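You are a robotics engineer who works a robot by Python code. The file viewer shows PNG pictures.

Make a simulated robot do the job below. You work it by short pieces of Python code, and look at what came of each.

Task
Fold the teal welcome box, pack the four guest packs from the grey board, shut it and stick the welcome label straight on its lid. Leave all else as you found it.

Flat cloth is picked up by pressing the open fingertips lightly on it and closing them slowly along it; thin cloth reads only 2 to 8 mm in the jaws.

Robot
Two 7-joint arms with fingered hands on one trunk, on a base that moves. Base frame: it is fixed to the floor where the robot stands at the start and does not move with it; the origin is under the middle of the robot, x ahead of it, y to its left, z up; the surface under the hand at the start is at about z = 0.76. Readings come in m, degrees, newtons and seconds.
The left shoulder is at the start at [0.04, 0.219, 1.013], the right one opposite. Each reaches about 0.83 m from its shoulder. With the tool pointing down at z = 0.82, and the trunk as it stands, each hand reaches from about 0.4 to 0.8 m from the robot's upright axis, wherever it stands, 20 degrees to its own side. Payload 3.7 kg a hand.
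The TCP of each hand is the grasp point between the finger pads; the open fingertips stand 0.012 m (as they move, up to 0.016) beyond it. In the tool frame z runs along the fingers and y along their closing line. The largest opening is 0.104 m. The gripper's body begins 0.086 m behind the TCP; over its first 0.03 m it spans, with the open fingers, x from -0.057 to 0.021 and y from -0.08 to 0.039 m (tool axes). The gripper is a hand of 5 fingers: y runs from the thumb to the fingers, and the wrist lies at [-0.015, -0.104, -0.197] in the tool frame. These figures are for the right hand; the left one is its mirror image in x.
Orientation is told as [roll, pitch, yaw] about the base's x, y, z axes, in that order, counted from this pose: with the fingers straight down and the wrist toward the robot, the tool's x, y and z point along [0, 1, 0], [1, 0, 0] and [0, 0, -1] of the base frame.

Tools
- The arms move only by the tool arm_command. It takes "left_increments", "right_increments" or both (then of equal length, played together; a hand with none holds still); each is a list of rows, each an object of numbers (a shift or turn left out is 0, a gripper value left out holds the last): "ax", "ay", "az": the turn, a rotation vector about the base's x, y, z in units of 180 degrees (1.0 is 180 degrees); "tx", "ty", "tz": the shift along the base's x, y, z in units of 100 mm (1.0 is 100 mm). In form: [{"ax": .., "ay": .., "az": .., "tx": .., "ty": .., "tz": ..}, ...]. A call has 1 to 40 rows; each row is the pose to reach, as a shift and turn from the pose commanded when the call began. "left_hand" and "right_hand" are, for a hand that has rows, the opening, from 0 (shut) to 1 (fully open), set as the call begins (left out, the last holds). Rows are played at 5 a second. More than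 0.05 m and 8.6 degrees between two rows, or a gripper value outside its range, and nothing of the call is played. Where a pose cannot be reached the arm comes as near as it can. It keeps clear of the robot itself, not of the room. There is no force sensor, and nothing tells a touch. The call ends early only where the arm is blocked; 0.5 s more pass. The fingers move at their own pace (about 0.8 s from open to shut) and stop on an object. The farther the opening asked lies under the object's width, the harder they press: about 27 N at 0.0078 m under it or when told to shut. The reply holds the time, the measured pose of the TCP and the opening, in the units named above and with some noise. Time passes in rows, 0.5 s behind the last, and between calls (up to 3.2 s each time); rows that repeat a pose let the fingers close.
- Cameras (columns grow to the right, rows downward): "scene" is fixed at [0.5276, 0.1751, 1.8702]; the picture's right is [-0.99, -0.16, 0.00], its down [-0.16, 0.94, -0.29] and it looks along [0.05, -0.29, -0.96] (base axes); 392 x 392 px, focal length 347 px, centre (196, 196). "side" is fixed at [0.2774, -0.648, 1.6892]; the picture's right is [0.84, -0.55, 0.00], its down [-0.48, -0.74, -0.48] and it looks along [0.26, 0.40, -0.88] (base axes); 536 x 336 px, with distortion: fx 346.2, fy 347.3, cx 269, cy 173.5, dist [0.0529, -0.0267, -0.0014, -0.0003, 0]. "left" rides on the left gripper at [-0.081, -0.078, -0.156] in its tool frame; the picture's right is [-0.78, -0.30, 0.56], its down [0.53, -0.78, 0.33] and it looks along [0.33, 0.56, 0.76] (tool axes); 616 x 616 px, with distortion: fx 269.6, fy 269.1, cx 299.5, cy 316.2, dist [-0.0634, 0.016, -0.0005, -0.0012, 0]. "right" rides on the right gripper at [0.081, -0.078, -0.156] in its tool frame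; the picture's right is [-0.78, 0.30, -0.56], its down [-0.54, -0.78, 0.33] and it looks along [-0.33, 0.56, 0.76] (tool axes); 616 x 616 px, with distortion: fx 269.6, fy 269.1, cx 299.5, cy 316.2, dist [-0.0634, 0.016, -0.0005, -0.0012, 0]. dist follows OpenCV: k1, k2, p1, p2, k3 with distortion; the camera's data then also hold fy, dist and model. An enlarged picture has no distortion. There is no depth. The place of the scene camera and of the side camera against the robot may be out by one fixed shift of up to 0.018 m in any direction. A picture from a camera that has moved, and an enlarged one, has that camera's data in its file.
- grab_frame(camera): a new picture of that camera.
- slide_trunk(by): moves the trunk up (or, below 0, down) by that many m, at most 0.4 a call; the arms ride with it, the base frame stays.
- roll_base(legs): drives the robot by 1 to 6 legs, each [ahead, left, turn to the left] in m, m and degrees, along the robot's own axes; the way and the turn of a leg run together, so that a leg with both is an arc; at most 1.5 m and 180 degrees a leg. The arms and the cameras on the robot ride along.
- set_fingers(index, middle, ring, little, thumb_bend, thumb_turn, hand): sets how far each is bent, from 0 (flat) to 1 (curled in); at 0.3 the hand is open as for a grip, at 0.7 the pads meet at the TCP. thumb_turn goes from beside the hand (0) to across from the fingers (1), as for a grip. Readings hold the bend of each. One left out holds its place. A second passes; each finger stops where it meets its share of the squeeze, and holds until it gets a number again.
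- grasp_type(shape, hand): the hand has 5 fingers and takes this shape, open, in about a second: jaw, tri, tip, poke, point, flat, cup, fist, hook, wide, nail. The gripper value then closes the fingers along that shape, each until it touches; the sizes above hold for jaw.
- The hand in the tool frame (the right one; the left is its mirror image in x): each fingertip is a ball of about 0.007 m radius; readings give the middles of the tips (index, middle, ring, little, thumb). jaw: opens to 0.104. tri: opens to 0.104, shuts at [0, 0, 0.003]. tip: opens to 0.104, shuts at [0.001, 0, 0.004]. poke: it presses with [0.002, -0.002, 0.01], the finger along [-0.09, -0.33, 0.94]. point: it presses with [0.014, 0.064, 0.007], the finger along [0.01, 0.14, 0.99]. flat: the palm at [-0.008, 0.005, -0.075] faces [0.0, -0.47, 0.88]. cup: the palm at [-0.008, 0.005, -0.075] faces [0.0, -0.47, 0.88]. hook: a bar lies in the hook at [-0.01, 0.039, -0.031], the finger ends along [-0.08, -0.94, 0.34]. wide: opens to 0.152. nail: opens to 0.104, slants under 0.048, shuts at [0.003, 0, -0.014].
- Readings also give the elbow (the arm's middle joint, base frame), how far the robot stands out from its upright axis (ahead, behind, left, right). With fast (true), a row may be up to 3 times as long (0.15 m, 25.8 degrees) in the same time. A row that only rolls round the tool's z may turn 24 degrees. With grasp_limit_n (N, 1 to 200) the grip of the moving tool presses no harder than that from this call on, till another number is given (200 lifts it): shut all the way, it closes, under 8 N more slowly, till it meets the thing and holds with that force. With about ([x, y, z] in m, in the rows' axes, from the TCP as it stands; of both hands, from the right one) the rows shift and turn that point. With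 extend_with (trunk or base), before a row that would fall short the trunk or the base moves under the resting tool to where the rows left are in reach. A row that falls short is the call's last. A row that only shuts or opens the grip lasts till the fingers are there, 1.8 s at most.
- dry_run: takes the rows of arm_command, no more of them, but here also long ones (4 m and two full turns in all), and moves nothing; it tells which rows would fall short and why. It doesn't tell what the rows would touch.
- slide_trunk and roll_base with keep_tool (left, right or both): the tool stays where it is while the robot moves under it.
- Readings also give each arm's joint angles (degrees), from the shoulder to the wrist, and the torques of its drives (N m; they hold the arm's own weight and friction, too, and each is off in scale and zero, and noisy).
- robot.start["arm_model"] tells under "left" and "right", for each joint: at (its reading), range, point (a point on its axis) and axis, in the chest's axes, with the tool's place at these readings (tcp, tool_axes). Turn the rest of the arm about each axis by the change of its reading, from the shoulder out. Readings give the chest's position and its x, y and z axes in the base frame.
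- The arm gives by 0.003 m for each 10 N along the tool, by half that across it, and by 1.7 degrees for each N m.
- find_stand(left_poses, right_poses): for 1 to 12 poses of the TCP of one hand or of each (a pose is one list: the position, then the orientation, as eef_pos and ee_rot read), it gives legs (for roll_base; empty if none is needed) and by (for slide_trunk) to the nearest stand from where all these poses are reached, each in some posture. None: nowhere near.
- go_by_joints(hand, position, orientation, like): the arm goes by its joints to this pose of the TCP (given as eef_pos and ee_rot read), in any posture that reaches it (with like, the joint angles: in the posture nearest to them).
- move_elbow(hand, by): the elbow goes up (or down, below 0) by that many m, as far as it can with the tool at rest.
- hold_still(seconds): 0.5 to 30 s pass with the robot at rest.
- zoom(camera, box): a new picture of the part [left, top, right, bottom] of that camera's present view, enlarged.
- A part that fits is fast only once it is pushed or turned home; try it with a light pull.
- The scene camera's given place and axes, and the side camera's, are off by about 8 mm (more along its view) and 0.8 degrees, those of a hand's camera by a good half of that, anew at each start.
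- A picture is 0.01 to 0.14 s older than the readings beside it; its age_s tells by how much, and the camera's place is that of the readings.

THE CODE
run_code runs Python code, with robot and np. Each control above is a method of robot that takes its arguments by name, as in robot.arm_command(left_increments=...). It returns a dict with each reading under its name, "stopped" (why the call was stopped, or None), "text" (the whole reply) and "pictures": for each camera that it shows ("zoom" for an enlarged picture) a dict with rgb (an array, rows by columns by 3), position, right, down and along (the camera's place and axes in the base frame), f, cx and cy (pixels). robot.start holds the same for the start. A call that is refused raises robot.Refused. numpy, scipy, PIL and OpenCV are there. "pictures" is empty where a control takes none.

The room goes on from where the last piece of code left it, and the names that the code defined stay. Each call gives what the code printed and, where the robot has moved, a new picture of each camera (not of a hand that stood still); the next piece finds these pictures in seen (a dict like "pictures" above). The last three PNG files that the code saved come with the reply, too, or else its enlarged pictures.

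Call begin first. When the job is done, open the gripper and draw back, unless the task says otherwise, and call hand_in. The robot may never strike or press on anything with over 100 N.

Request:
begin()

```text
The code runs in /workdir/runs/start0.
time: 0.0
left_eef_pos: [0.5327, -0.0058, 1.0134]
left_ee_rot: [0.1, 0.2, 0.0]
left_opening: 0.1032
left_shape: jaw
left_bend: [0.3, 0.3, 0.3, 0.3, 0.3, 0.97]
left_fingertips: [[-0.0065, 0.0582, 0.0032], [0.0108, 0.0586, 0.0037], [0.0274, 0.0601, -0.0001], [0.0425, 0.0566, -0.0191], [-0.0006, -0.0589, 0.0014]]
left_joint angles: [109.0, 13.5, -78.5, 83.4, -108.3, 94.7, -112.7]
left_joint torques: [17.48, 0.42, 6.4, -1.8, -0.68, -0.39, -0.1]
left_elbow: [0.3338, 0.2737, 1.1177]
right_eef_pos: [0.3946, -0.4587, 0.9992]
right_ee_rot: [0.1, 0.2, 0.0]
right_opening: 0.1037
right_shape: jaw
right_bend: [0.3, 0.3, 0.3, 0.3, 0.3, 0.97]
right_fingertips: [[0.0058, 0.0578, 0.0032], [-0.0109, 0.0589, 0.003], [-0.028, 0.0591, 0.0006], [-0.0432, 0.0567, -0.0185], [0.0, -0.0597, 0.0016]]
right_joint angles: [26.2, 96.2, 5.3, 105.9, 94.3, -83.0, 16.4]
right_joint torques: [3.99, 12.31, 6.23, 0.04, -0.09, 0.62, -0.08]
right_elbow: [0.0442, -0.5342, 1.0515]
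trunk travel left (down, up): [-0.25, 0.221]
robot x, y, heading: [-0.0013, -0.0012, 0.3]
stands out: [0.609, 0.419, 0.34, 0.599]
chest position: [0.0009, -0.0026, 1.0118]
chest axes: [[1.0, 0.0, -0.001], [0.0, 1.0, 0.002], [0.001, -0.002, 1.0]]
at 0 s; pictures: scene, right, left, side
```

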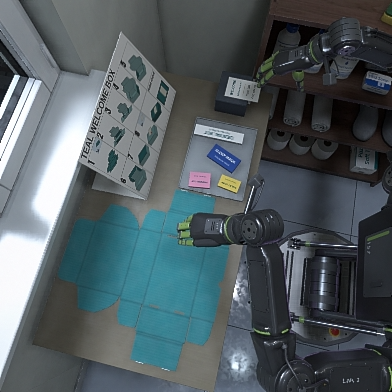

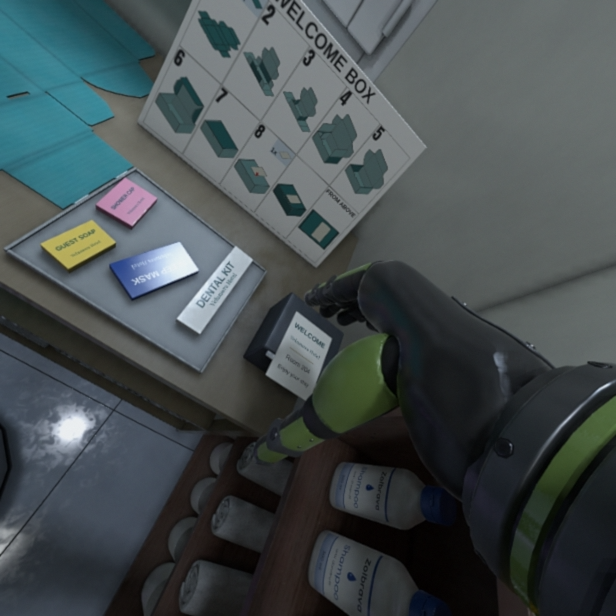

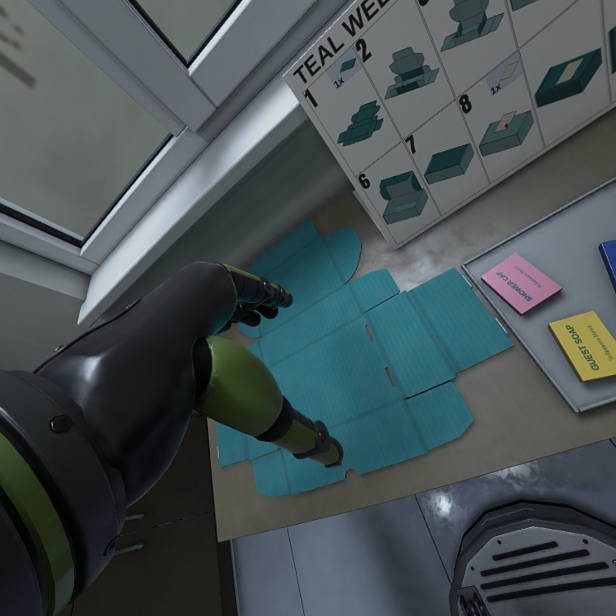

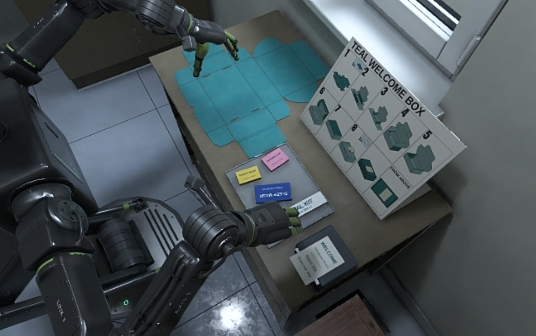

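```python
from PIL import Image
import time
print(robot.start.keys())
for k,v in robot.start['pictures'].items():
    print(k,{a:(b if a!='rgb' else b.shape) for a,b in v.items()})
r=robot.zoom(camera='right',box=[130,0,430,300])
r=robot.zoom(camera='left',box=[280,0,616,270])
r=robot.zoom(camera='side',box=[290,30,480,220])
print(r['text'])
print({a:(b if a!='rgb' else b.shape) for a,b in r['pictures']['zoom'].items()})
```

```text
dict_keys(['stopped', 'text', 'time', 'left_eef_pos', 'left_ee_rot', 'left_opening', 'left_shape', 'left_bend', 'left_fingertips', 'left_joint angles', 'left_joint torques', 'left_elbow', 'right_eef_pos', 'right_ee_rot', 'right_opening', 'right_shape', 'right_bend', 'right_fingertips', 'right_joint angles', 'right_joint torques', 'right_elbow', 'trunk travel left (down, up)', 'robot x, y, heading', 'stands out', 'chest position', 'chest axes', 'pictures', 'arm_model'])
scene {'position': array([0.5276, 0.1751, 1.8702]), 'right': array([-0.9866, -0.1634,  0.    ]), 'down': array([-0.1563,  0.9436, -0.2919]), 'along': array([ 0.0477, -0.288 , -0.9565]), 'f': 346.8, 'cx': 196.0, 'cy': 196.0, 'age_s': 0.119, 'rgb': (392, 392, 3)}
right {'position': array([ 0.3171, -0.3772,  1.1538]), 'right': array([ 0.2985, -0.7759,  0.5558]), 'down': array([-0.7775, -0.5354, -0.3299]), 'along': array([ 0.5535, -0.3336, -0.7631]), 'f': 269.6, 'cx': 299.5, 'cy': 316.2, 'fy': 269.1, 'dist': array([-0.0634,  0.016 , -0.0005, -0.0012,  0.    ]), 'model': 'radial', 'age_s': 0.102, 'rgb': (616, 616, 3)}
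left {'position': array([ 0.4554, -0.087 ,  1.1683]), 'right': array([-0.2962, -0.7759, -0.557 ]), 'down': array([-0.7774,  0.5346, -0.3315]), 'along': array([ 0.5549,  0.3348, -0.7615]), 'f': 269.6, 'cx': 299.5, 'cy': 316.2, 'fy': 269.1, 'dist': array([-0.0634,  0.016 , -0.0005, -0.0012,  0.    ]), 'model': 'radial', 'age_s': 0.118, 'rgb': (616, 616, 3)}
side {'position': array([ 0.2774, -0.648 ,  1.6892]), 'right': array([ 0.8372, -0.5469,  0.    ]), 'down': array([-0.4806, -0.7357, -0.4773]), 'along': array([ 0.2611,  0.3996, -0.8787]), 'f': 346.2, 'cx': 269.0, 'cy': 173.5, 'fy': 347.3, 'dist': array([ 0.0529, -0.0267, -0.0014, -0.0003,  0.    ]), 'model': 'radial', 'age_s': 0.11, 'rgb': (336, 536, 3)}
1.76 times; it has an f, cx and cy of its own
{'position': array([ 0.2774, -0.648 ,  1.6892]), 'right': array([ 0.8372, -0.5469,  0.    ]), 'down': array([-0.4806, -0.7357, -0.4773]), 'along': array([ 0.2611,  0.3996, -0.8787]), 'f': 611.0, 'cx': 66.1, 'cy': 250.0, 'age_s': 0.11, 'rgb': (332, 536, 3)}
at 0 s; pictures: 002_zoom.png, 003_zoom.png, 004_zoom.png
```

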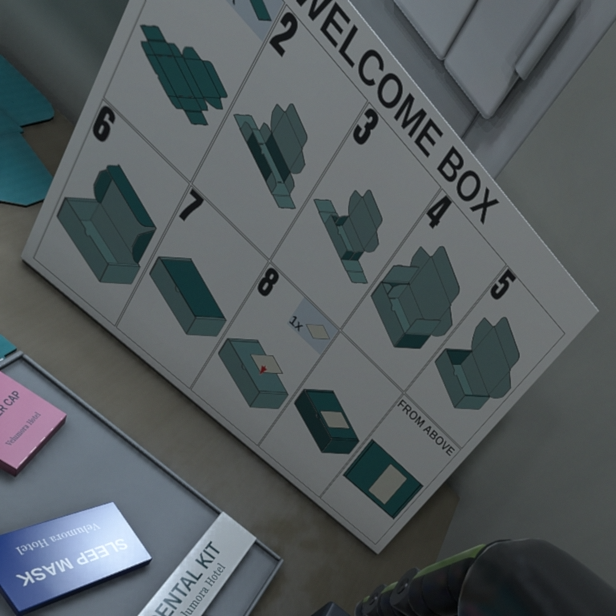

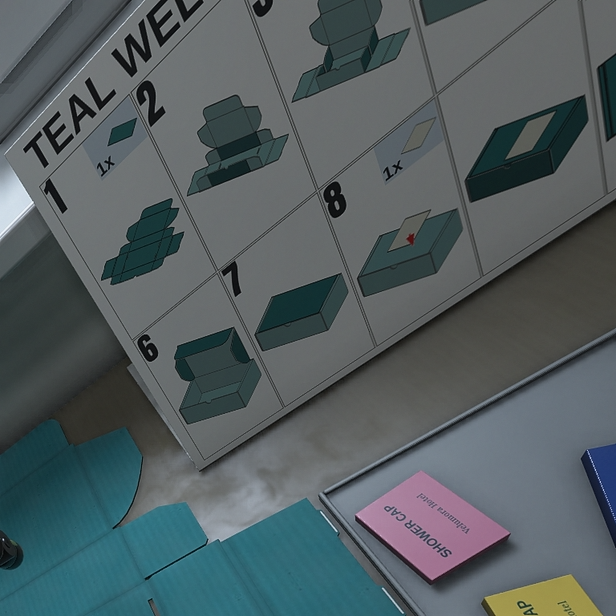

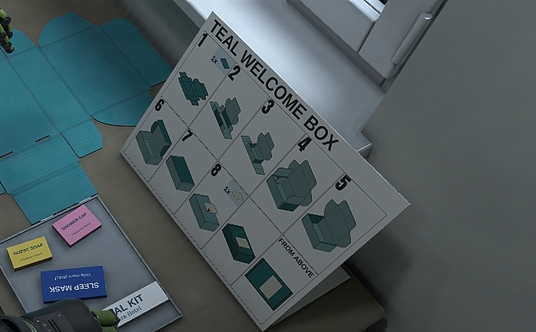

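```python
import cv2
from scipy.spatial.transform import Rotation as Rot
def proj(cam,P):
    P=np.asarray(P,float); d=P-cam['position']
    x=d@cam['right']; y=d@cam['down']; z=d@cam['along']
    x=x/z;y=y/z
    if 'dist' in cam and cam['dist'] is not None:
        k1,k2,p1,p2,k3=cam['dist']; r2=x*x+y*y
        rad=1+k1*r2+k2*r2*r2+k3*r2**3
        x,y=x*rad+2*p1*x*y+p2*(r2+2*x*x), y*rad+p1*(r2+2*y*y)+2*p2*x*y
    u=cam['f']*x+cam['cx']; v=cam.get('fy',cam['f'])*y+cam['cy']
    u=np.where(z>0,u,-1e4)
    return np.stack([u,v],-1)
def ray(cam,uv):
    u,v=uv
    x=(u-cam['cx'])/cam['f']; y=(v-cam['cy'])/cam.get('fy',cam['f'])
    if 'dist' in cam and cam['dist'] is not None:
        p=cv2.undistortPoints(np.array([[[x,y]]],float),np.eye(3),np.array(cam['dist'],float))[0,0]; x,y=p
    d=x*cam['right']+y*cam['down']+cam['along']
    return d/np.linalg.norm(d)
def onz(cam,uv,z):
    d=ray(cam,uv); return cam['position']+d*(z-cam['position'][2])/d[2]
def tri(obs):
    A=np.zeros((3,3));b=np.zeros(3)
    for cam,uv in obs:
        d=ray(cam,uv); M=np.eye(3)-np.outer(d,d); A+=M;b+=M@cam['position']
    p=np.linalg.solve(A,b)
    return p,[round(float(np.linalg.norm(np.cross(p-c['position'],ray(c,uv)))),4) for c,uv in obs]
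def plane_view(cam,o,ex,ey,w,h,res):
    # image with right=ex, down=ey
    us,vs=np.meshgrid(np.arange(w),np.arange(h))
    P=np.asarray(o)+us[...,None]*res*np.asarray(ex)+vs[...,None]*res*np.asarray(ey)
    uv=proj(cam,P).astype(np.float32)
    return cv2.remap(cam['rgb'],uv[...,0]-0.5,uv[...,1]-0.5,cv2.INTER_CUBIC)
def ortho(cam,x0,x1,y0,y1,z,res=0.0007,grid=0.05):
    # up = +x, left = +y
    w=int((y1-y0)/res);h=int((x1-x0)/res)
    im=plane_view(cam,[x1,y1,z],[0,-1,0],[-1,0,0],w,h,res).copy()
    if grid:
        for x in np.arange(np.ceil(x0/grid)*grid,x1,grid):
            v=int(round((x1-x)/res)); cv2.putText(im,'%.2f'%x,(0,v),0,0.4,(255,255,0),1)
            for y in np.arange(np.ceil(y0/grid)*grid,y1,grid):
                u=int(round((y1-y)/res)); cv2.drawMarker(im,(u,v),(255,0,0),cv2.MARKER_CROSS,6,1)
        for y in np.arange(np.ceil(y0/grid)*grid,y1,grid):
            u=int(round((y1-y)/res)); cv2.putText(im,'%.2f'%y,(u-12,12),0,0.4,(255,255,0),1)
    return im
def save(im,name): Image.fromarray(np.ascontiguousarray(im)).save(name+'.png')
def zoom(c,box): return robot.zoom(camera=c,box=[int(b) for b in box])['pictures']['zoom']
def grab(c): return robot.grab_frame(camera=c)['pictures'][c]
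def bright(im,g=1.6): return np.clip(im.astype(float)*g,0,255).astype(np.uint8)
a=zoom('right',[300,100,400,200]);b=zoom('right',[240,35,340,135]);c=zoom('right',[145,60,255,170])
save(bright(a['rgb']),'a');save(bright(b['rgb']),'b');save(bright(c['rgb']),'c')
```

```text
at 0 s; pictures: a.png, b.png, c.png
```

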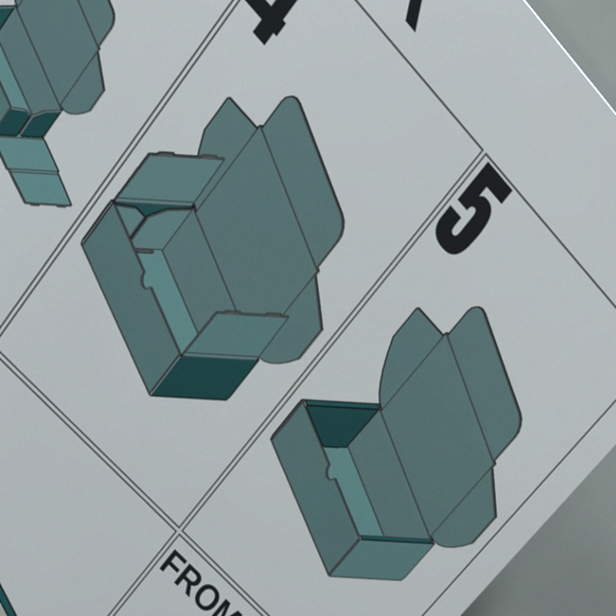

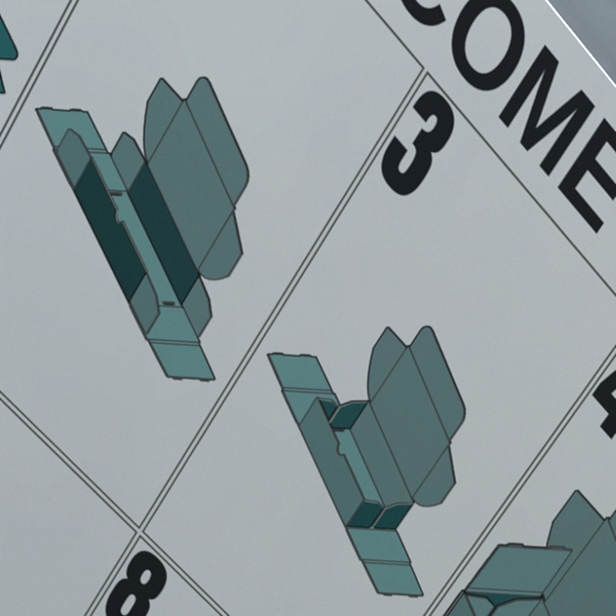

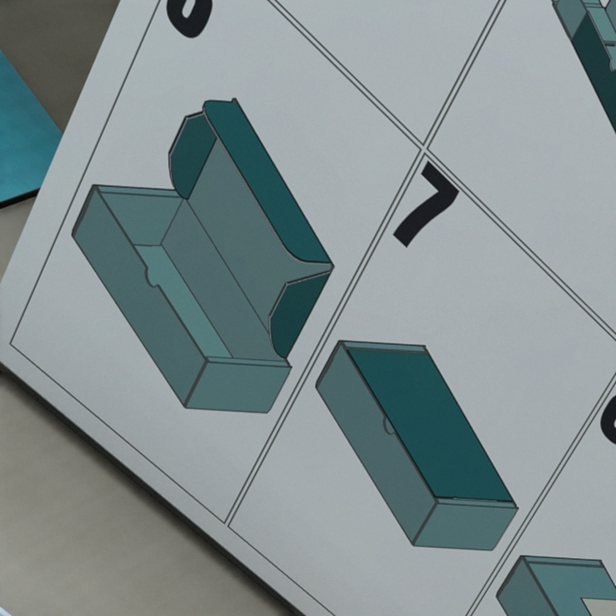

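```python
a=zoom('scene',[30,170,250,390]);b=zoom('side',[160,20,340,180]);
S0=robot.start['pictures']
save(bright(ortho(a,0.3,0.9,-0.25,0.45,0.76,0.0008),1.3),'a');save(bright(ortho(b,0.3,0.9,-0.25,0.45,0.76,0.0008),1.3),'b');save(bright(ortho(S0['left'],0.3,0.9,-0.25,0.45,0.76,0.0008),1.3),'c')
print(robot.start['arm_model'])
```

```text
{'left': {'at': [108.96, 13.53, -78.48, 83.35, -108.28, 94.74, -112.68], 'range': [[-66.0, 170.0], [-23.0, 147.0], [-147.0, 147.0], [2.0, 144.0], [-164.0, 164.0], [-115.0, 115.0], [-172.0, 172.0]], 'point': [[0.039, 0.1527, 0.0003], [0.039, 0.2212, 0.0002], [0.1265, 0.2435, 0.0303], [0.3336, 0.2766, 0.1058], [0.3756, 0.1974, 0.1396], [0.4268, 0.0145, 0.1994], [0.4599, 0.0143, 0.1555]], 'axis': [[0.0, -1.0, 0.002], [-0.3258, 0.0019, 0.9454], [-0.9192, -0.2345, -0.3163], [0.3634, -0.1961, -0.9108], [-0.257, 0.9186, -0.3003], [0.7363, 0.3874, 0.5548], [-0.6026, 0.0024, 0.798]], 'slides': [False, False, False, False, False, False, False], 'tcp': [0.5314, -0.0011, 0.0023], 'tool_axes': [[-0.0001, 1.0, -0.0031], [1.0, 0.0001, 0.001], [0.001, -0.0031, -1.0]]}, 'right': {'at': [26.17, 96.23, 5.28, 105.87, 94.35, -82.97, 16.44], 'range': [[-66.0, 170.0], [-23.0, 147.0], [-147.0, 147.0], [2.0, 144.0], [-164.0, 164.0], [-115.0, 115.0], [-172.0, 172.0]], 'point': [[0.039, -0.1485, 0.0009], [0.039, -0.2171, 0.0011], [0.0344, -0.3116, 0.0105], [0.0409, -0.5321, 0.0431], [0.1227, -0.5247, 0.0923], [0.2886, -0.4685, 0.1869], [0.3218, -0.4686, 0.143]], 'axis': [[0.0, -1.0, 0.002], [-0.8971, -0.0009, -0.4419], [-0.048, -0.9939, 0.0994], [-0.52, 0.1099, 0.8471], [0.8334, 0.2824, 0.475], [0.226, -0.9586, 0.1735], [0.6025, -0.0025, -0.7981]], 'slides': [False, False, False, False, False, False, False], 'tcp': [0.3932, -0.4541, -0.0103], 'tool_axes': [[0.0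, 1.0, -0.0031], [1.0, 0.0, 0.0008], [0.0008, -0.0031, -1.0]]}}
at 0 s; pictures: a.png, b.png, c.png
```

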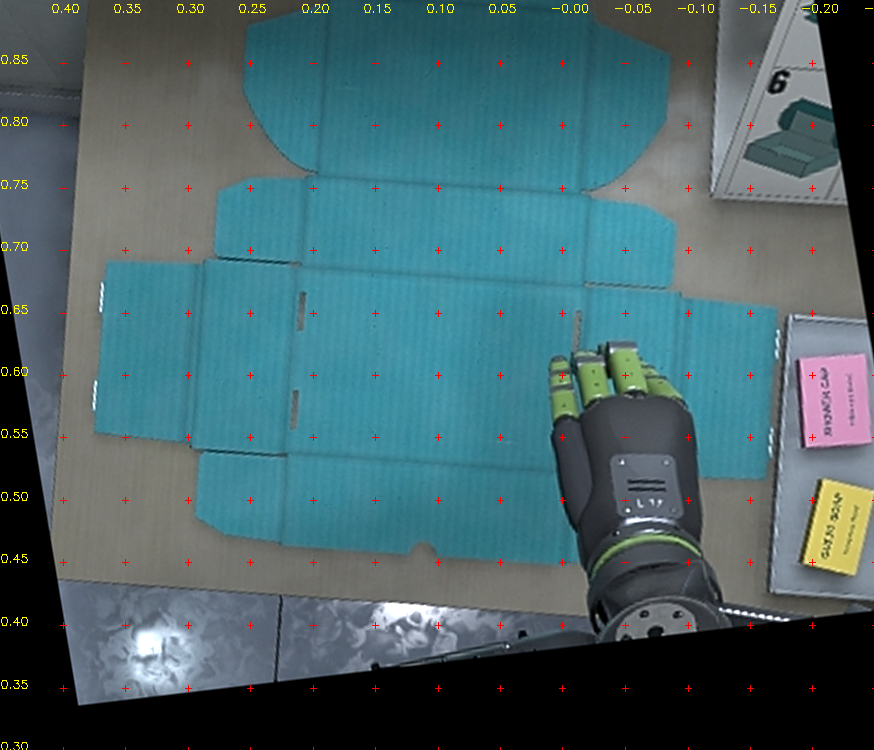

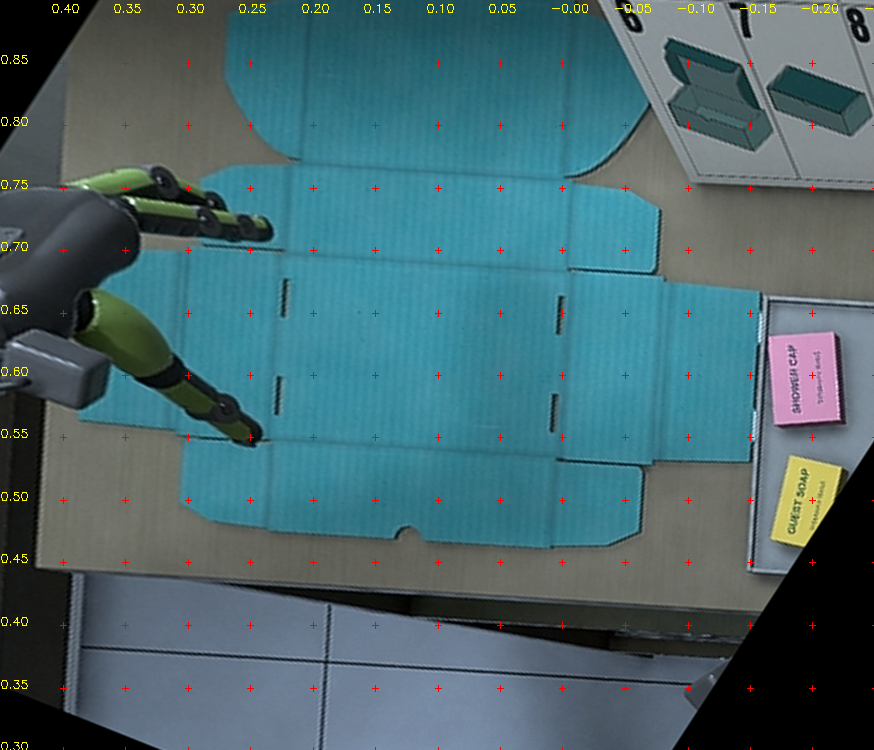

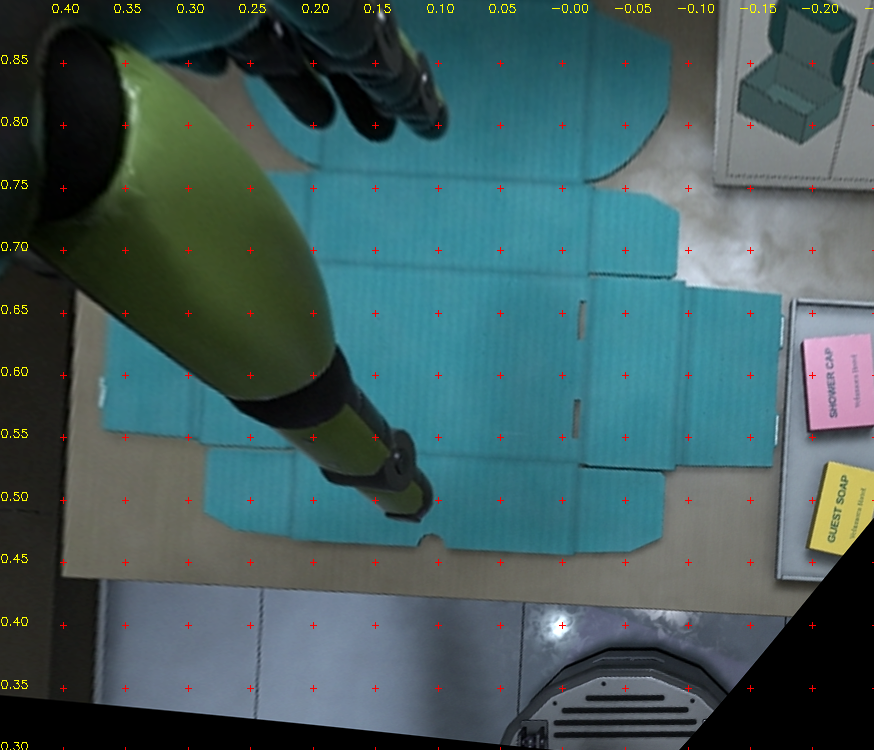

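```python
save(bright(ortho(S0['scene'],0.3,1.1,-0.7,0.5,0.76,0.0012,0.1),1.3),'a')
b=zoom('right',[230,280,370,420]); save(bright(b['rgb']),'b')
c=zoom('side',[275,215,375,300]); save(bright(c['rgb']),'c')
```

```text
at 0 s; pictures: a.png, b.png, c.png
```

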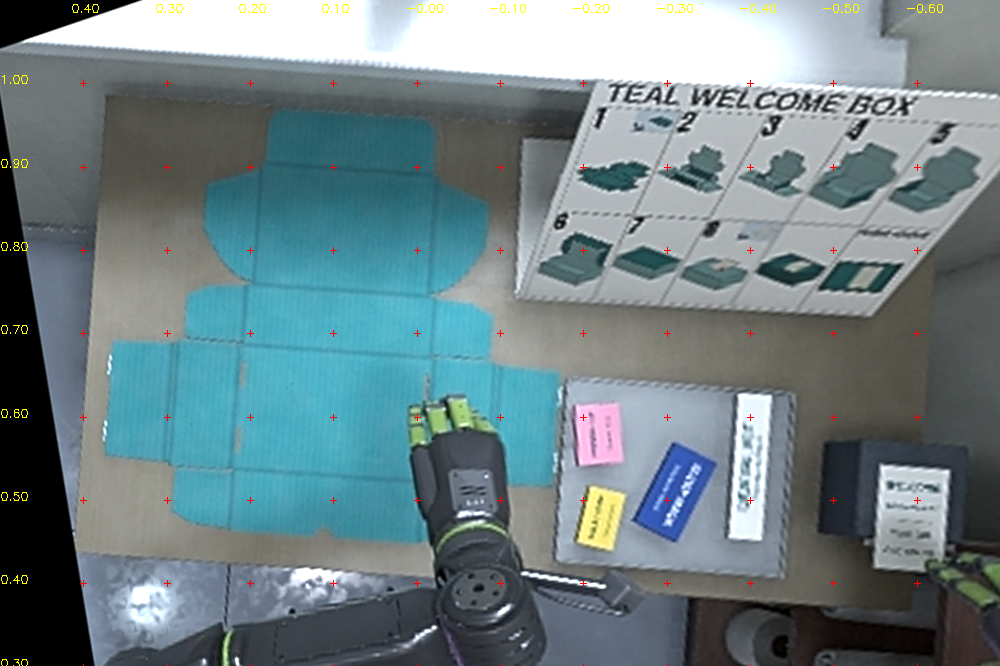

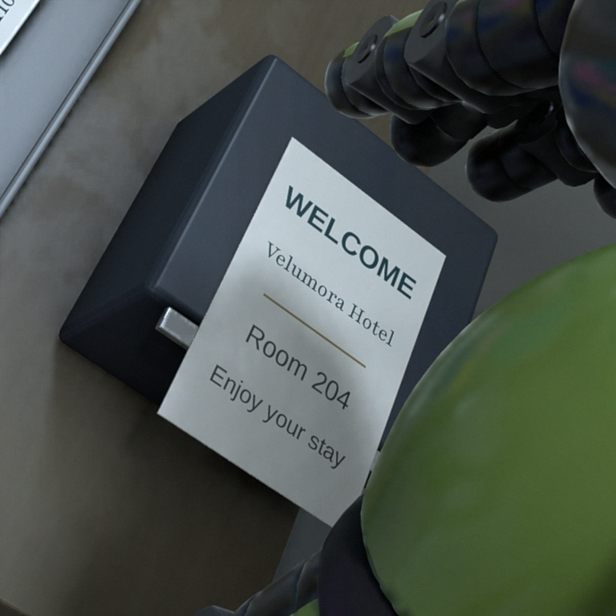

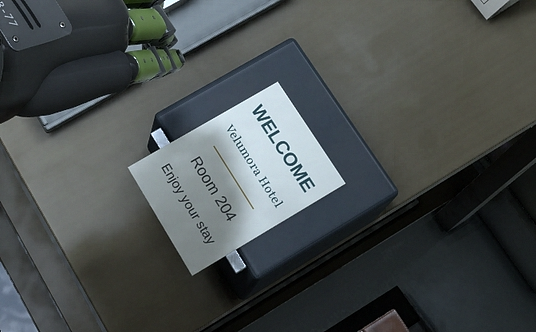

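```python
R0=np.array([[0,1,0],[1,0,0],[0,0,-1.]]).T
def rpy2R(r): return Rot.from_euler('xyz',r,degrees=True).as_matrix()@R0
def R2rpy(R): return Rot.from_matrix(R@R0.T).as_euler('xyz',degrees=True)
def Rx(a): return Rot.from_euler('x',a,degrees=True).as_matrix()
def Ry(a): return Rot.from_euler('y',a,degrees=True).as_matrix()
def Rz(a): return Rot.from_euler('z',a,degrees=True).as_matrix()
np.set_printoptions(precision=4,suppress=True,linewidth=160)
ST={'last':robot.start}
CMD={}
def meas(h):
    r=ST['last']; return np.array(r[h+'_eef_pos']),rpy2R(r[h+'_ee_rot'])
def sync(h=None):
    for k in ([h] if h else ['left','right']): CMD[k]=meas(k)
sync()
def upd(r):
    if 'left_eef_pos' in r: ST['last']=r
    if r.get('stopped'): print('STOPPED:',r['stopped'])
    return r
def interp(p0,Ra,p1,Rb,n):
    rv=Rot.from_matrix(Rb@Ra.T).as_rotvec()
    return [(p0+(p1-p0)*i/n,Rot.from_rotvec(rv*i/n).as_matrix()@Ra) for i in range(1,n+1)]
def nsteps(p0,Ra,p1,Rb,dp,da):
    return max(1,int(np.ceil(np.linalg.norm(p1-p0)/dp-1e-6)),int(np.ceil(np.degrees(Rot.from_matrix(Rb@Ra.T).magnitude())/da-1e-6)))
def rows(h,poses):
    p0,Ra=CMD[h]; out=[]
    for p,R in poses:
        t=(p-p0)*10; a=Rot.from_matrix(R@Ra.T).as_rotvec()/np.pi
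        out.append(dict(tx=float(t[0]),ty=float(t[1]),tz=float(t[2]),ax=float(a[0]),ay=float(a[1]),az=float(a[2])))
    return out
def path(h,wps,dp=0.025,da=6):
    p0,Ra=CMD[h]; out=[]
    for p,R in wps:
        p=np.array(p,float) if p is not None else p0; R=Ra if R is None else R
        out+=interp(p0,Ra,p,R,nsteps(p0,Ra,p,R,dp,da)); p0,Ra=p,R
    return out
def play(L=None,Rr=None,gl=None,gr=None,**kw):
    n=max(len(L or []),len(Rr or []))
    if L: L=L+[L[-1]]*(n-len(L))
    if Rr: Rr=Rr+[Rr[-1]]*(n-len(Rr))
    for i in range(0,n,40):
        a=dict(kw)
        if L: a['left_increments']=rows('left',L[i:i+40])
        if Rr: a['right_increments']=rows('right',Rr[i:i+40])
        if gl is not None and i==0: a['left_hand']=float(gl)
        if gr is not None and i==0: a['right_hand']=float(gr)
        r=upd(robot.arm_command(**a))
        if r.get('stopped'):
            print(r['text'][:600])
            if L: sync('left')
            if Rr: sync('right')
            return False
        if L: CMD['left']=L[i:i+40][-1]
        if Rr: CMD['right']=Rr[i:i+40][-1]
    return True
def go(h,wps,g=None,dp=0.025,da=6,**kw):
    P=path(h,wps,dp,da)
    return play(L=P,gl=g,**kw) if h=='left' else play(Rr=P,gr=g,**kw)
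def dry(h,wps):
    P=path(h,wps,0.1,20)
    return robot.dry_run(**{h+'_increments':rows(h,P[:40])})['text']
def err(h):
    p,R=meas(h); return (p-CMD[h][0])*1000, np.degrees(Rot.from_matrix(R@CMD[h][1].T).as_rotvec())
def show(h):
    r=ST['last']; e=err(h)
    print(h,'pos',r[h+'_eef_pos'],'rot',r[h+'_ee_rot'],'err mm',e[0].round(1),'deg',e[1].round(1),'open',r[h+'_opening'],'bend',r[h+'_bend'],'q',r[h+'_joint angles'])
def tips(h):
    p,R=meas(h); return p+np.array(ST['last'][h+'_fingertips'])@R.T
print(dry('left',[([0.50,0.22,0.92],rpy2R([0,0,0]))]))
go('left',[([0.50,0.22,0.95],rpy2R([0,0,0]))])
show('left'); print(ST['last']['text']); print(ST['last']['pictures'].keys())
```

```text
every row is in reach
left fingertips at the last pose, as now bent (base frame): [[0.558, 0.216, 0.918], [0.559, 0.233, 0.917], [0.56, 0.25, 0.921], [0.557, 0.265, 0.94], [0.441, 0.222, 0.919]]
left pos [0.5012, 0.2198, 0.9532] rot [0.1, 0.2, 0.0] err mm [ 1.2 -0.2  3.2] deg [ 0.1  0.2 -0. ] open 0.1032 bend [0.3, 0.3, 0.3, 0.3, 0.3, 0.97] q [100.5, 53.9, -76.5, 110.1, -107.2, 87.6, -125.2]
time: 3.1
left_eef_pos: [0.5012, 0.2198, 0.9532]
left_ee_rot: [0.1, 0.2, 0.0]
left_opening: 0.1032
left_shape: jaw
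left_bend: [0.3, 0.3, 0.3, 0.3, 0.3, 0.97]
left_fingertips: [[-0.0065, 0.0582, 0.0032], [0.0108, 0.0586, 0.0037], [0.0274, 0.0601, -0.0001], [0.0425, 0.0566, -0.0191], [-0.0006, -0.0589, 0.0014]]
left_joint angles: [100.5, 53.9, -76.5, 110.1, -107.2, 87.6, -125.2]
left_joint torques: [13.92, -2.11, 6.84, -1.32, -0.51, -0.46, -0.16]
left_elbow: [0.2403, 0.4659, 1.0547]
right_eef_pos: [0.3957, -0.4584, 0.9998]
right_ee_rot: [0.1, 0.2, 0.0]
right_opening: 0.1037
right_shape: jaw
right_bend: [0.3, 0.3, 0.3, 0.3, 0.3, 0.97]
right_fingertips: [[0.0058, 0.0578, 0.0032], [-0.0109, 0.0589, 0.003], [-0.028, 0.0591, 0.0006], [-0.0432, 0.0567, -0.0185], [0.0, -0.0597, 0.0016]]
right_joint angles: [26.1, 96.3, 5.3, 105.6, 94.5, -83.0, 16.2]
right_joint torques: [3.75, 12.79, 6.35, 0.33, -0.08, 0.66, -0.07]
right_elbow: [0.0442, -0.5342, 1.0515]
left joints allow a turn about the tool's z of: [30.0, -140.0]
trunk travel left (down, up): [-0.25, 0.221]
robot x, y, heading: [-0.0013, -0.0012, 0.3]
stands out: [0.578, 0.419, 0.534, 0.598]
chest position: [0.0004, -0.0001, 1.0114]
chest axes: [[1.0, 0.0, -0.0006], [0.0, 1.0, 0.0009], [0.0006, -0.0009, 1.0]]
dict_keys([])
at 3 s; pictures: scene, left, side
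```

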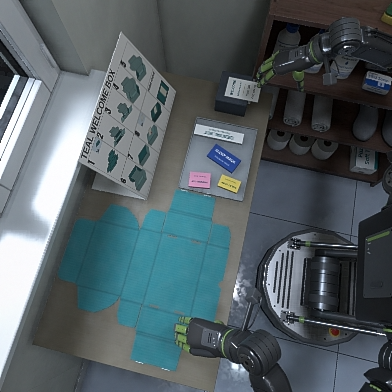

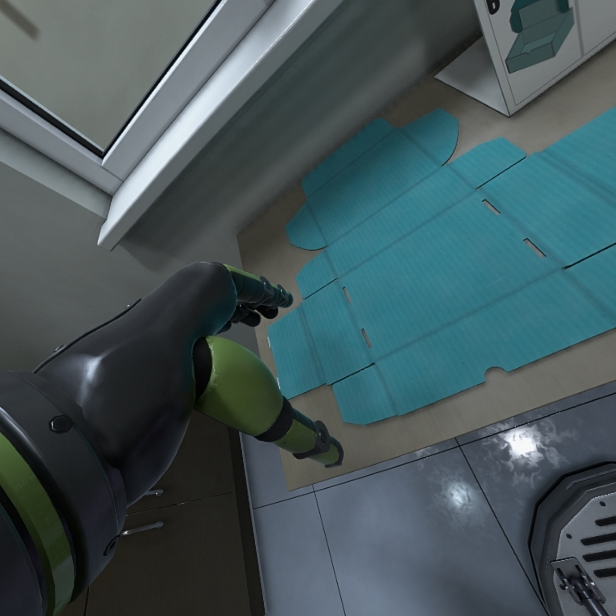

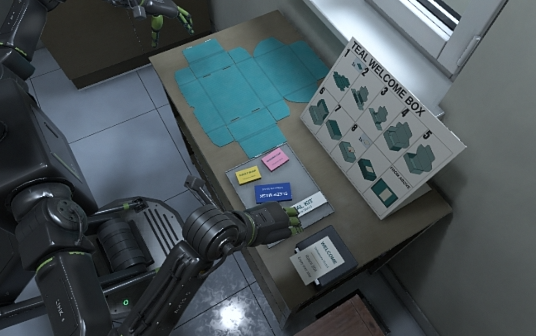

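```python
upd(robot.hold_still(seconds=1)); show('left')
a=zoom('left',[440,310,560,420]);b=zoom('left',[250,280,420,440]);c=zoom('left',[460,130,610,280])
save(bright(a['rgb'],1.4),'a');save(bright(b['rgb'],1.4),'b');save(bright(c['rgb'],1.4),'c')
```

```text
left pos [0.5012, 0.2197, 0.9531] rot [0.1, 0.2, 0.0] err mm [ 1.2 -0.3  3.1] deg [ 0.1  0.2 -0. ] open 0.1032 bend [0.3, 0.3, 0.3, 0.3, 0.3, 0.97] q [100.5, 53.8, -76.5, 110.1, -107.2, 87.6, -125.2]
at 4 s; pictures: scene, side, a.png, b.png, c.png
```

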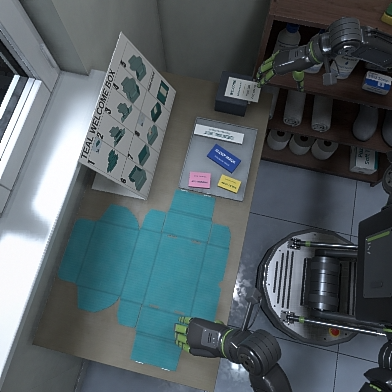

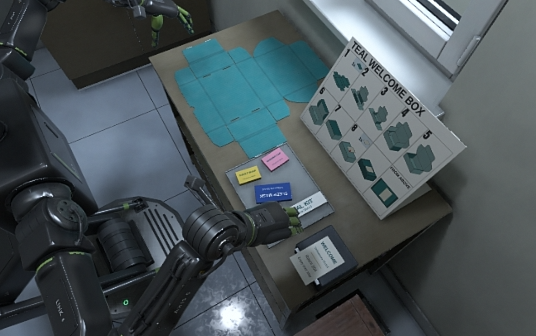

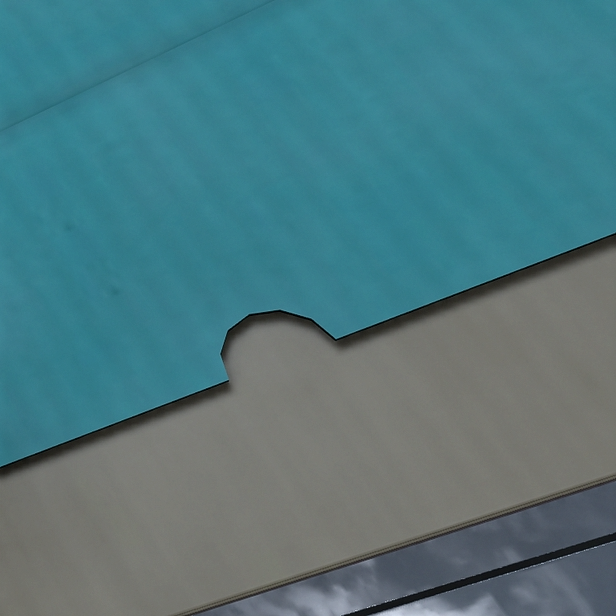

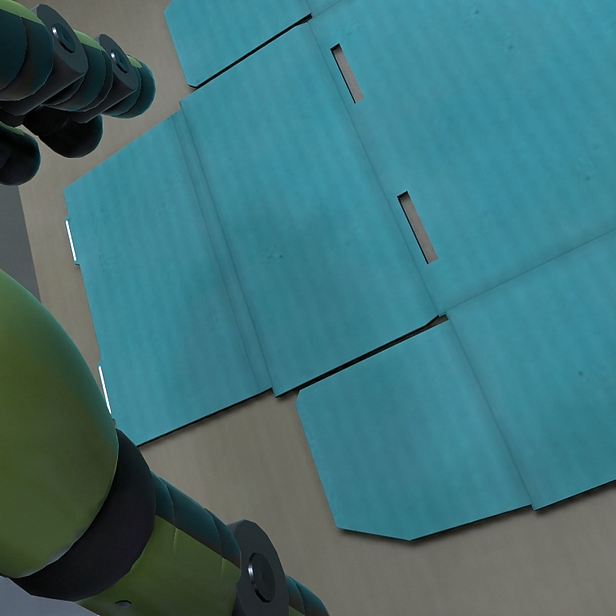

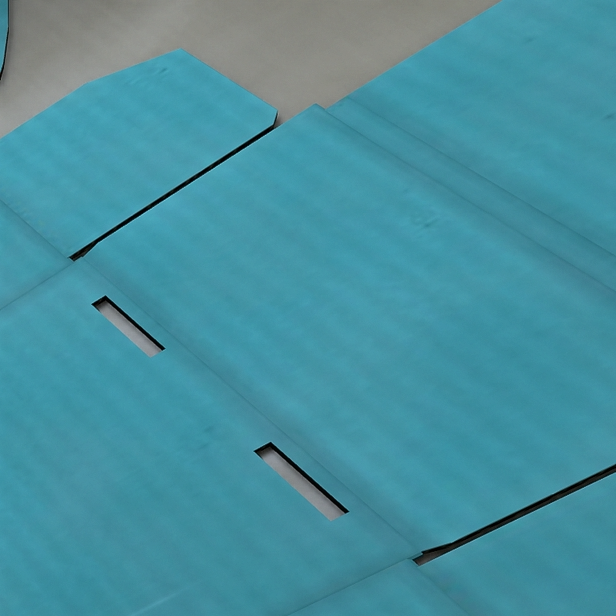

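```python
L1=zoom('left',[240,60,616,436])
save(bright(ortho(L1,0.42,1.0,-0.2,0.42,0.76,0.0006),1.3),'a')
print(dry('right',[([0.50,-0.25,0.98],rpy2R([0,0,0]))]))
```

```text
every row is in reach
right fingertips at the last pose, as now bent (base frame): [[0.558, -0.242, 0.978], [0.559, -0.259, 0.977], [0.559, -0.276, 0.982], [0.557, -0.291, 1.001], [0.441, -0.248, 0.979]]
at 4 s; pictures: scene, side, a.png
```

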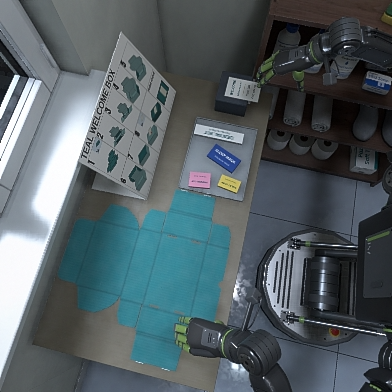

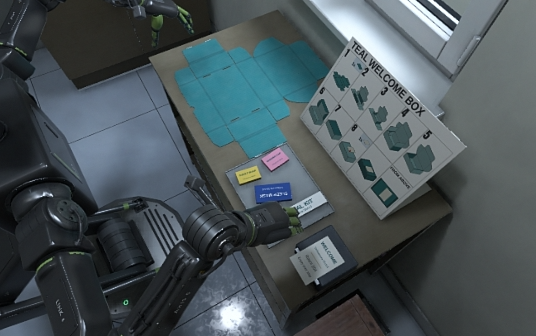

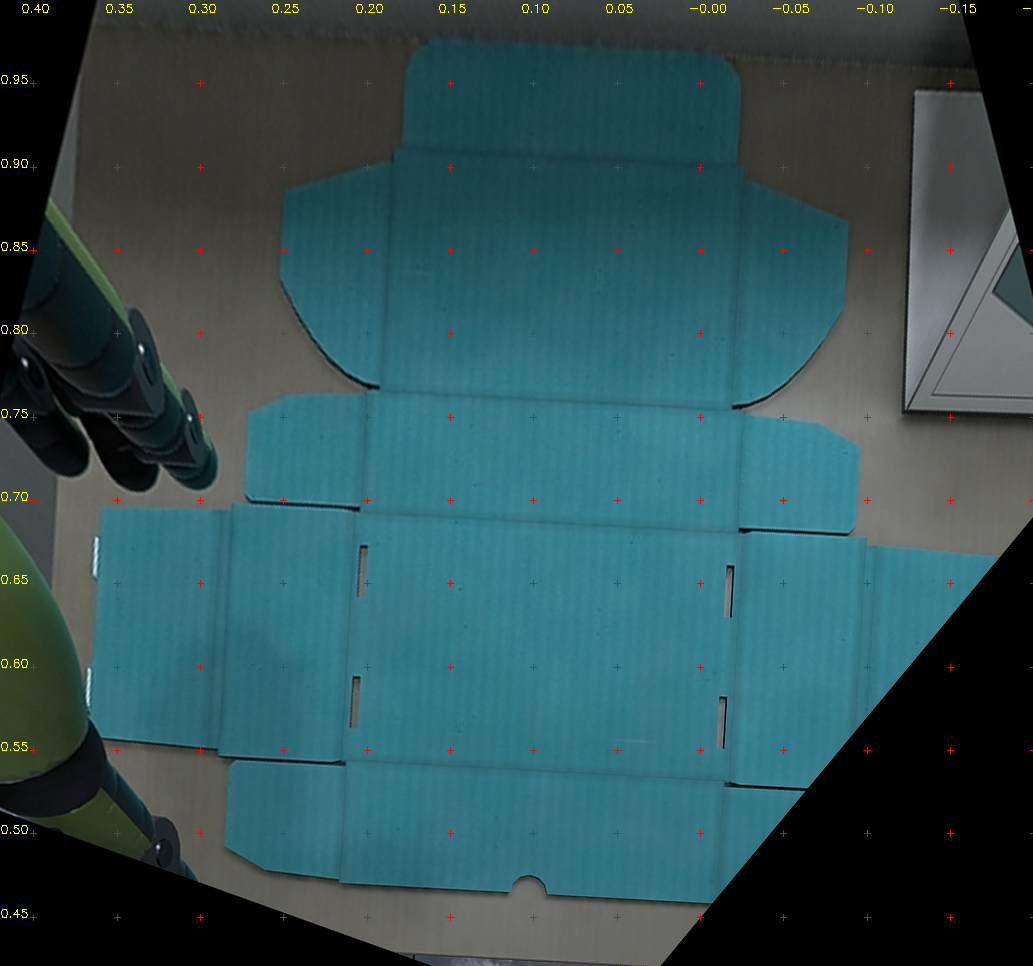

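```python
F={'sLN':(0.579,0.207),'sLF':(0.657,0.203),'sRN':(0.567,-0.013),'sRF':(0.645,-0.018),'notch':(0.47,0.103),'eFL':(0.485,0.275),'eBL':(0.757,0.262),'eBR':(0.74,-0.085),'eFR':(0.465,-0.07),
'iLF':(0.695,0.36),'iLN':(0.557,0.366),'iRF':(0.665,-0.175),'iRN':(0.527,-0.168),'dL':(0.887,0.25),'dR':(0.868,-0.088),'tL':(0.965,0.17),'tR':(0.955,-0.02)}
VIEWS=[]
SZ={'left':(616,616),'right':(616,616),'scene':(392,392),'side':(536,336)}
def collect(c):
    cam=grab(c); W,H=SZ[c]; v={'c':c,'full':cam,'z':{}}
    if c in('left','right'): v['pose']=meas(c)
    for k,(x,y) in F.items():
        pts=np.array([[x+a,y+b,0.76] for a in(-.045,.045) for b in(-.045,.045)])
        uv=proj(cam,pts); lo=uv.min(0);hi=uv.max(0)
        cc=proj(cam,[x,y,0.76])
        if cc[0]<25 or cc[1]<25 or cc[0]>W-25 or cc[1]>H-25: continue
        s=max((hi-lo).max()/2,33); m=(lo+hi)/2
        box=[max(0,m[0]-s),max(0,m[1]-s),min(W,m[0]+s),min(H,m[1]+s)]
        v['z'][k]=zoom(c,box)
    VIEWS.append(v); return v
t=time.time()
collect('left'); collect('scene'); collect('side')
print(time.time()-t)
for p,r in [([0.55,0.25,1.0],[0,0,0]),([0.52,0.30,0.98],[0,0,-35]),([0.58,0.15,0.95],[0,15,-10])]:
    go('left',[(p,rpy2R(r))]); upd(robot.hold_still(seconds=0.5)); show('left'); collect('left')
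print(time.time()-t)
save(np.hstack([v['full']['rgb'] for v in VIEWS[3:5]]),'a')
```

```text
21.785354375839233
left pos [0.5509, 0.2519, 1.0013] rot [0.1, 0.2, 0.0] err mm [0.9 1.9 1.3] deg [ 0.1  0.2 -0. ] open 0.1032 bend [0.3, 0.3, 0.3, 0.3, 0.3, 0.97] q [104.2, 49.5, -74.9, 93.0, -104.7, 88.3, -138.3]
left pos [0.5259, 0.2893, 0.9866] rot [0.0, -0.1, -26.8] err mm [  5.9 -10.7   6.6] deg [-0.1 -0.1  8.2] open 0.1032 bend [0.3, 0.3, 0.3, 0.3, 0.3, 0.97] q [98.5, 59.2, -69.4, 91.8, -89.1, 80.9, -172.7]
left pos [0.5874, 0.1374, 0.9543] rot [2.5, 14.6, -0.9] err mm [  7.4 -12.6   4.3] deg [ 2.4 -0.6  8.5] open 0.1039 bend [0.3, 0.3, 0.3, 0.3, 0.3, 0.97] q [102.5, 24.8, -79.9, 69.2, -101.7, 93.2, -139.0]
61.81484270095825
at 10 s; pictures: scene, left, side, a.png
```

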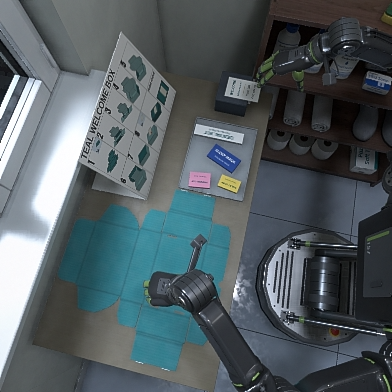

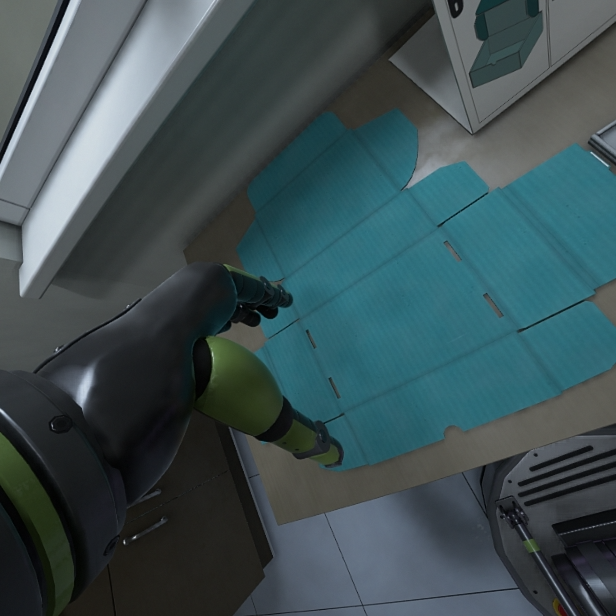

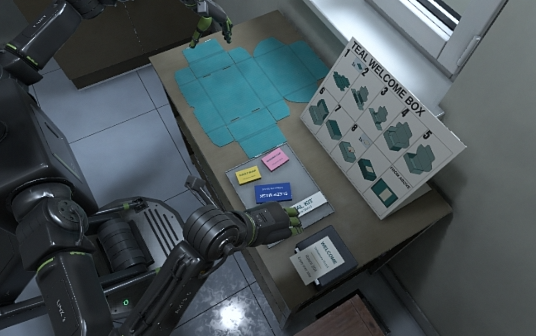

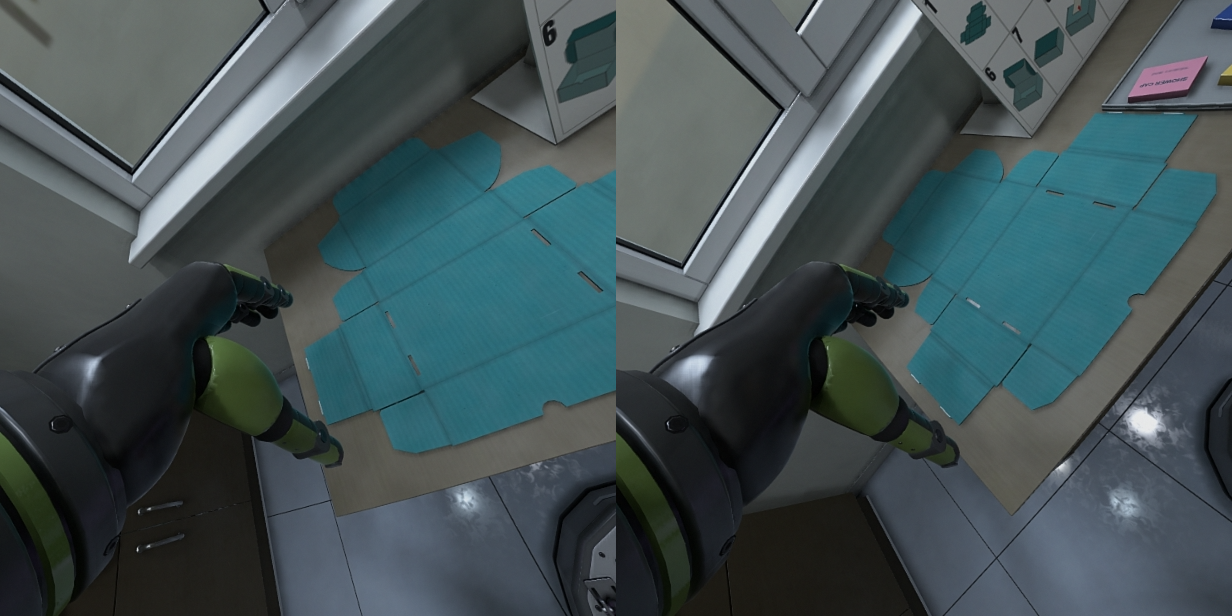

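```python
KNOWN=('time','left_','right_','trunk travel','robot x','stands out','chest ','left joints allow','right joints allow')
def extra(r): return [l for l in r['text'].split('\n') if not l.startswith(KNOWN)]
def play(L=None,Rr=None,gl=None,gr=None,**kw):
    n=max(len(L or []),len(Rr or []))
    if L: L=L+[L[-1]]*(n-len(L))
    if Rr: Rr=Rr+[Rr[-1]]*(n-len(Rr))
    for i in range(0,n,40):
        a=dict(kw)
        if L: a['left_increments']=rows('left',L[i:i+40])
        if Rr: a['right_increments']=rows('right',Rr[i:i+40])
        if gl is not None and i==0: a['left_hand']=float(gl)
        if gr is not None and i==0: a['right_hand']=float(gr)
        r=upd(robot.arm_command(**a)); ex=extra(r)
        if ex: print('NOTE',ex)
        if r.get('stopped') or any('short' in e for e in ex):
            if L: sync('left')
            if Rr: sync('right')
            return False
        if L: CMD['left']=L[i:i+40][-1]
        if Rr: CMD['right']=Rr[i:i+40][-1]
    return True
sync()
go('left',[([0.50,0.30,0.95],rpy2R([-25,0,0]))]); upd(robot.hold_still(seconds=0.5)); show('left'); collect('left')
go('left',[([0.50,0.36,1.0],rpy2R([0,0,20]))]); upd(robot.hold_still(seconds=0.5)); show('left'); collect('left')
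print(dry('right',[([0.48,-0.2,1.0],rpy2R([0,0,0])),([0.52,0.0,0.98],rpy2R([25,0,0]))]))
print(ST['last']['text'])
```

```text
left pos [0.4978, 0.3017, 0.9516] rot [-25.4, 0.1, -0.2] err mm [-2.2  1.7  1.6] deg [-0.4  0.1 -0.2] open 0.1039 bend [0.3, 0.3, 0.3, 0.3, 0.3, 0.97] q [86.7, 73.4, -65.0, 102.6, -85.9, 67.7, -141.9]
left pos [0.4993, 0.3624, 1.0012] rot [-0.5, -0.1, 19.5] err mm [-0.7  2.4  1.2] deg [-0.4 -0.3 -0.5] open 0.1039 bend [0.3, 0.3, 0.3, 0.3, 0.3, 0.97] q [100.9, 63.8, -68.4, 101.1, -109.8, 97.7, -129.5]
right hand would fall short: row 6 (row 6: joint 1, 2 at its end (1 is at the shoulder); short by 0.023 m and 3.0 degrees; another posture of the arm reaches the last pose; with extend_with the robot looks for a place from which the rows are in reach)
right fingertips at the last pose, as now bent (base frame): [[0.578, 0.008, 0.982], [0.579, -0.007, 0.973], [0.579, -0.024, 0.97], [0.577, -0.046, 0.981], [0.461, 0.002, 0.98]]
time: 15.8
left_eef_pos: [0.4993, 0.3624, 1.0012]
left_ee_rot: [-0.5, -0.1, 19.5]
left_opening: 0.1039
left_shape: jaw
left_bend: [0.3, 0.3, 0.3, 0.3, 0.3, 0.97]
left_fingertips: [[-0.0065, 0.0582, 0.0032], [0.0108, 0.0586, 0.0037], [0.0274, 0.0601, -0.0001], [0.0425, 0.0566, -0.0191], [-0.0006, -0.0589, 0.0014]]
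left_joint angles: [100.9, 63.8, -68.4, 101.1, -109.8, 97.7, -129.5]
left_joint torques: [12.64, -2.09, 6.01, -1.03, -0.61, -0.56, -0.18]
left_elbow: [0.1933, 0.4967, 1.0481]
right_eef_pos: [0.3945, -0.4572, 1.0007]
right_ee_rot: [0.1, 0.2, 0.0]
right_opening: 0.1037
right_shape: jaw
right_bend: [0.3, 0.3, 0.3, 0.3, 0.3, 0.97]
right_fingertips: [[0.0058, 0.0578, 0.0032], [-0.0109, 0.0589, 0.003], [-0.028, 0.0591, 0.0006], [-0.0432, 0.0567, -0.0185], [0.0, -0.0597, 0.0016]]
right_joint angles: [26.2, 96.1, 5.2, 105.6, 94.3, -83.0, 16.3]
right_joint torques: [3.7, 12.4, 6.3, 0.27, -0.08, 0.66, -0.09]
right_elbow: [0.0403, -0.5358, 1.0523]
trunk travel left (down, up): [-0.25, 0.221]
robot x, y, heading: [-0.0013, -0.0012, 0.3]
stands out: [0.57, 0.419, 0.567, 0.597]
chest position: [-0.0, -0.0013, 1.0123]
chest axes: [[1.0, 0.0, -0.0004], [0.0, 1.0, 0.0004], [0.0004, -0.0004, 1.0]]
at 16 s; pictures: scene, left, side, 154_zoom.png, 155_zoom.png, 156_zoom.png
```

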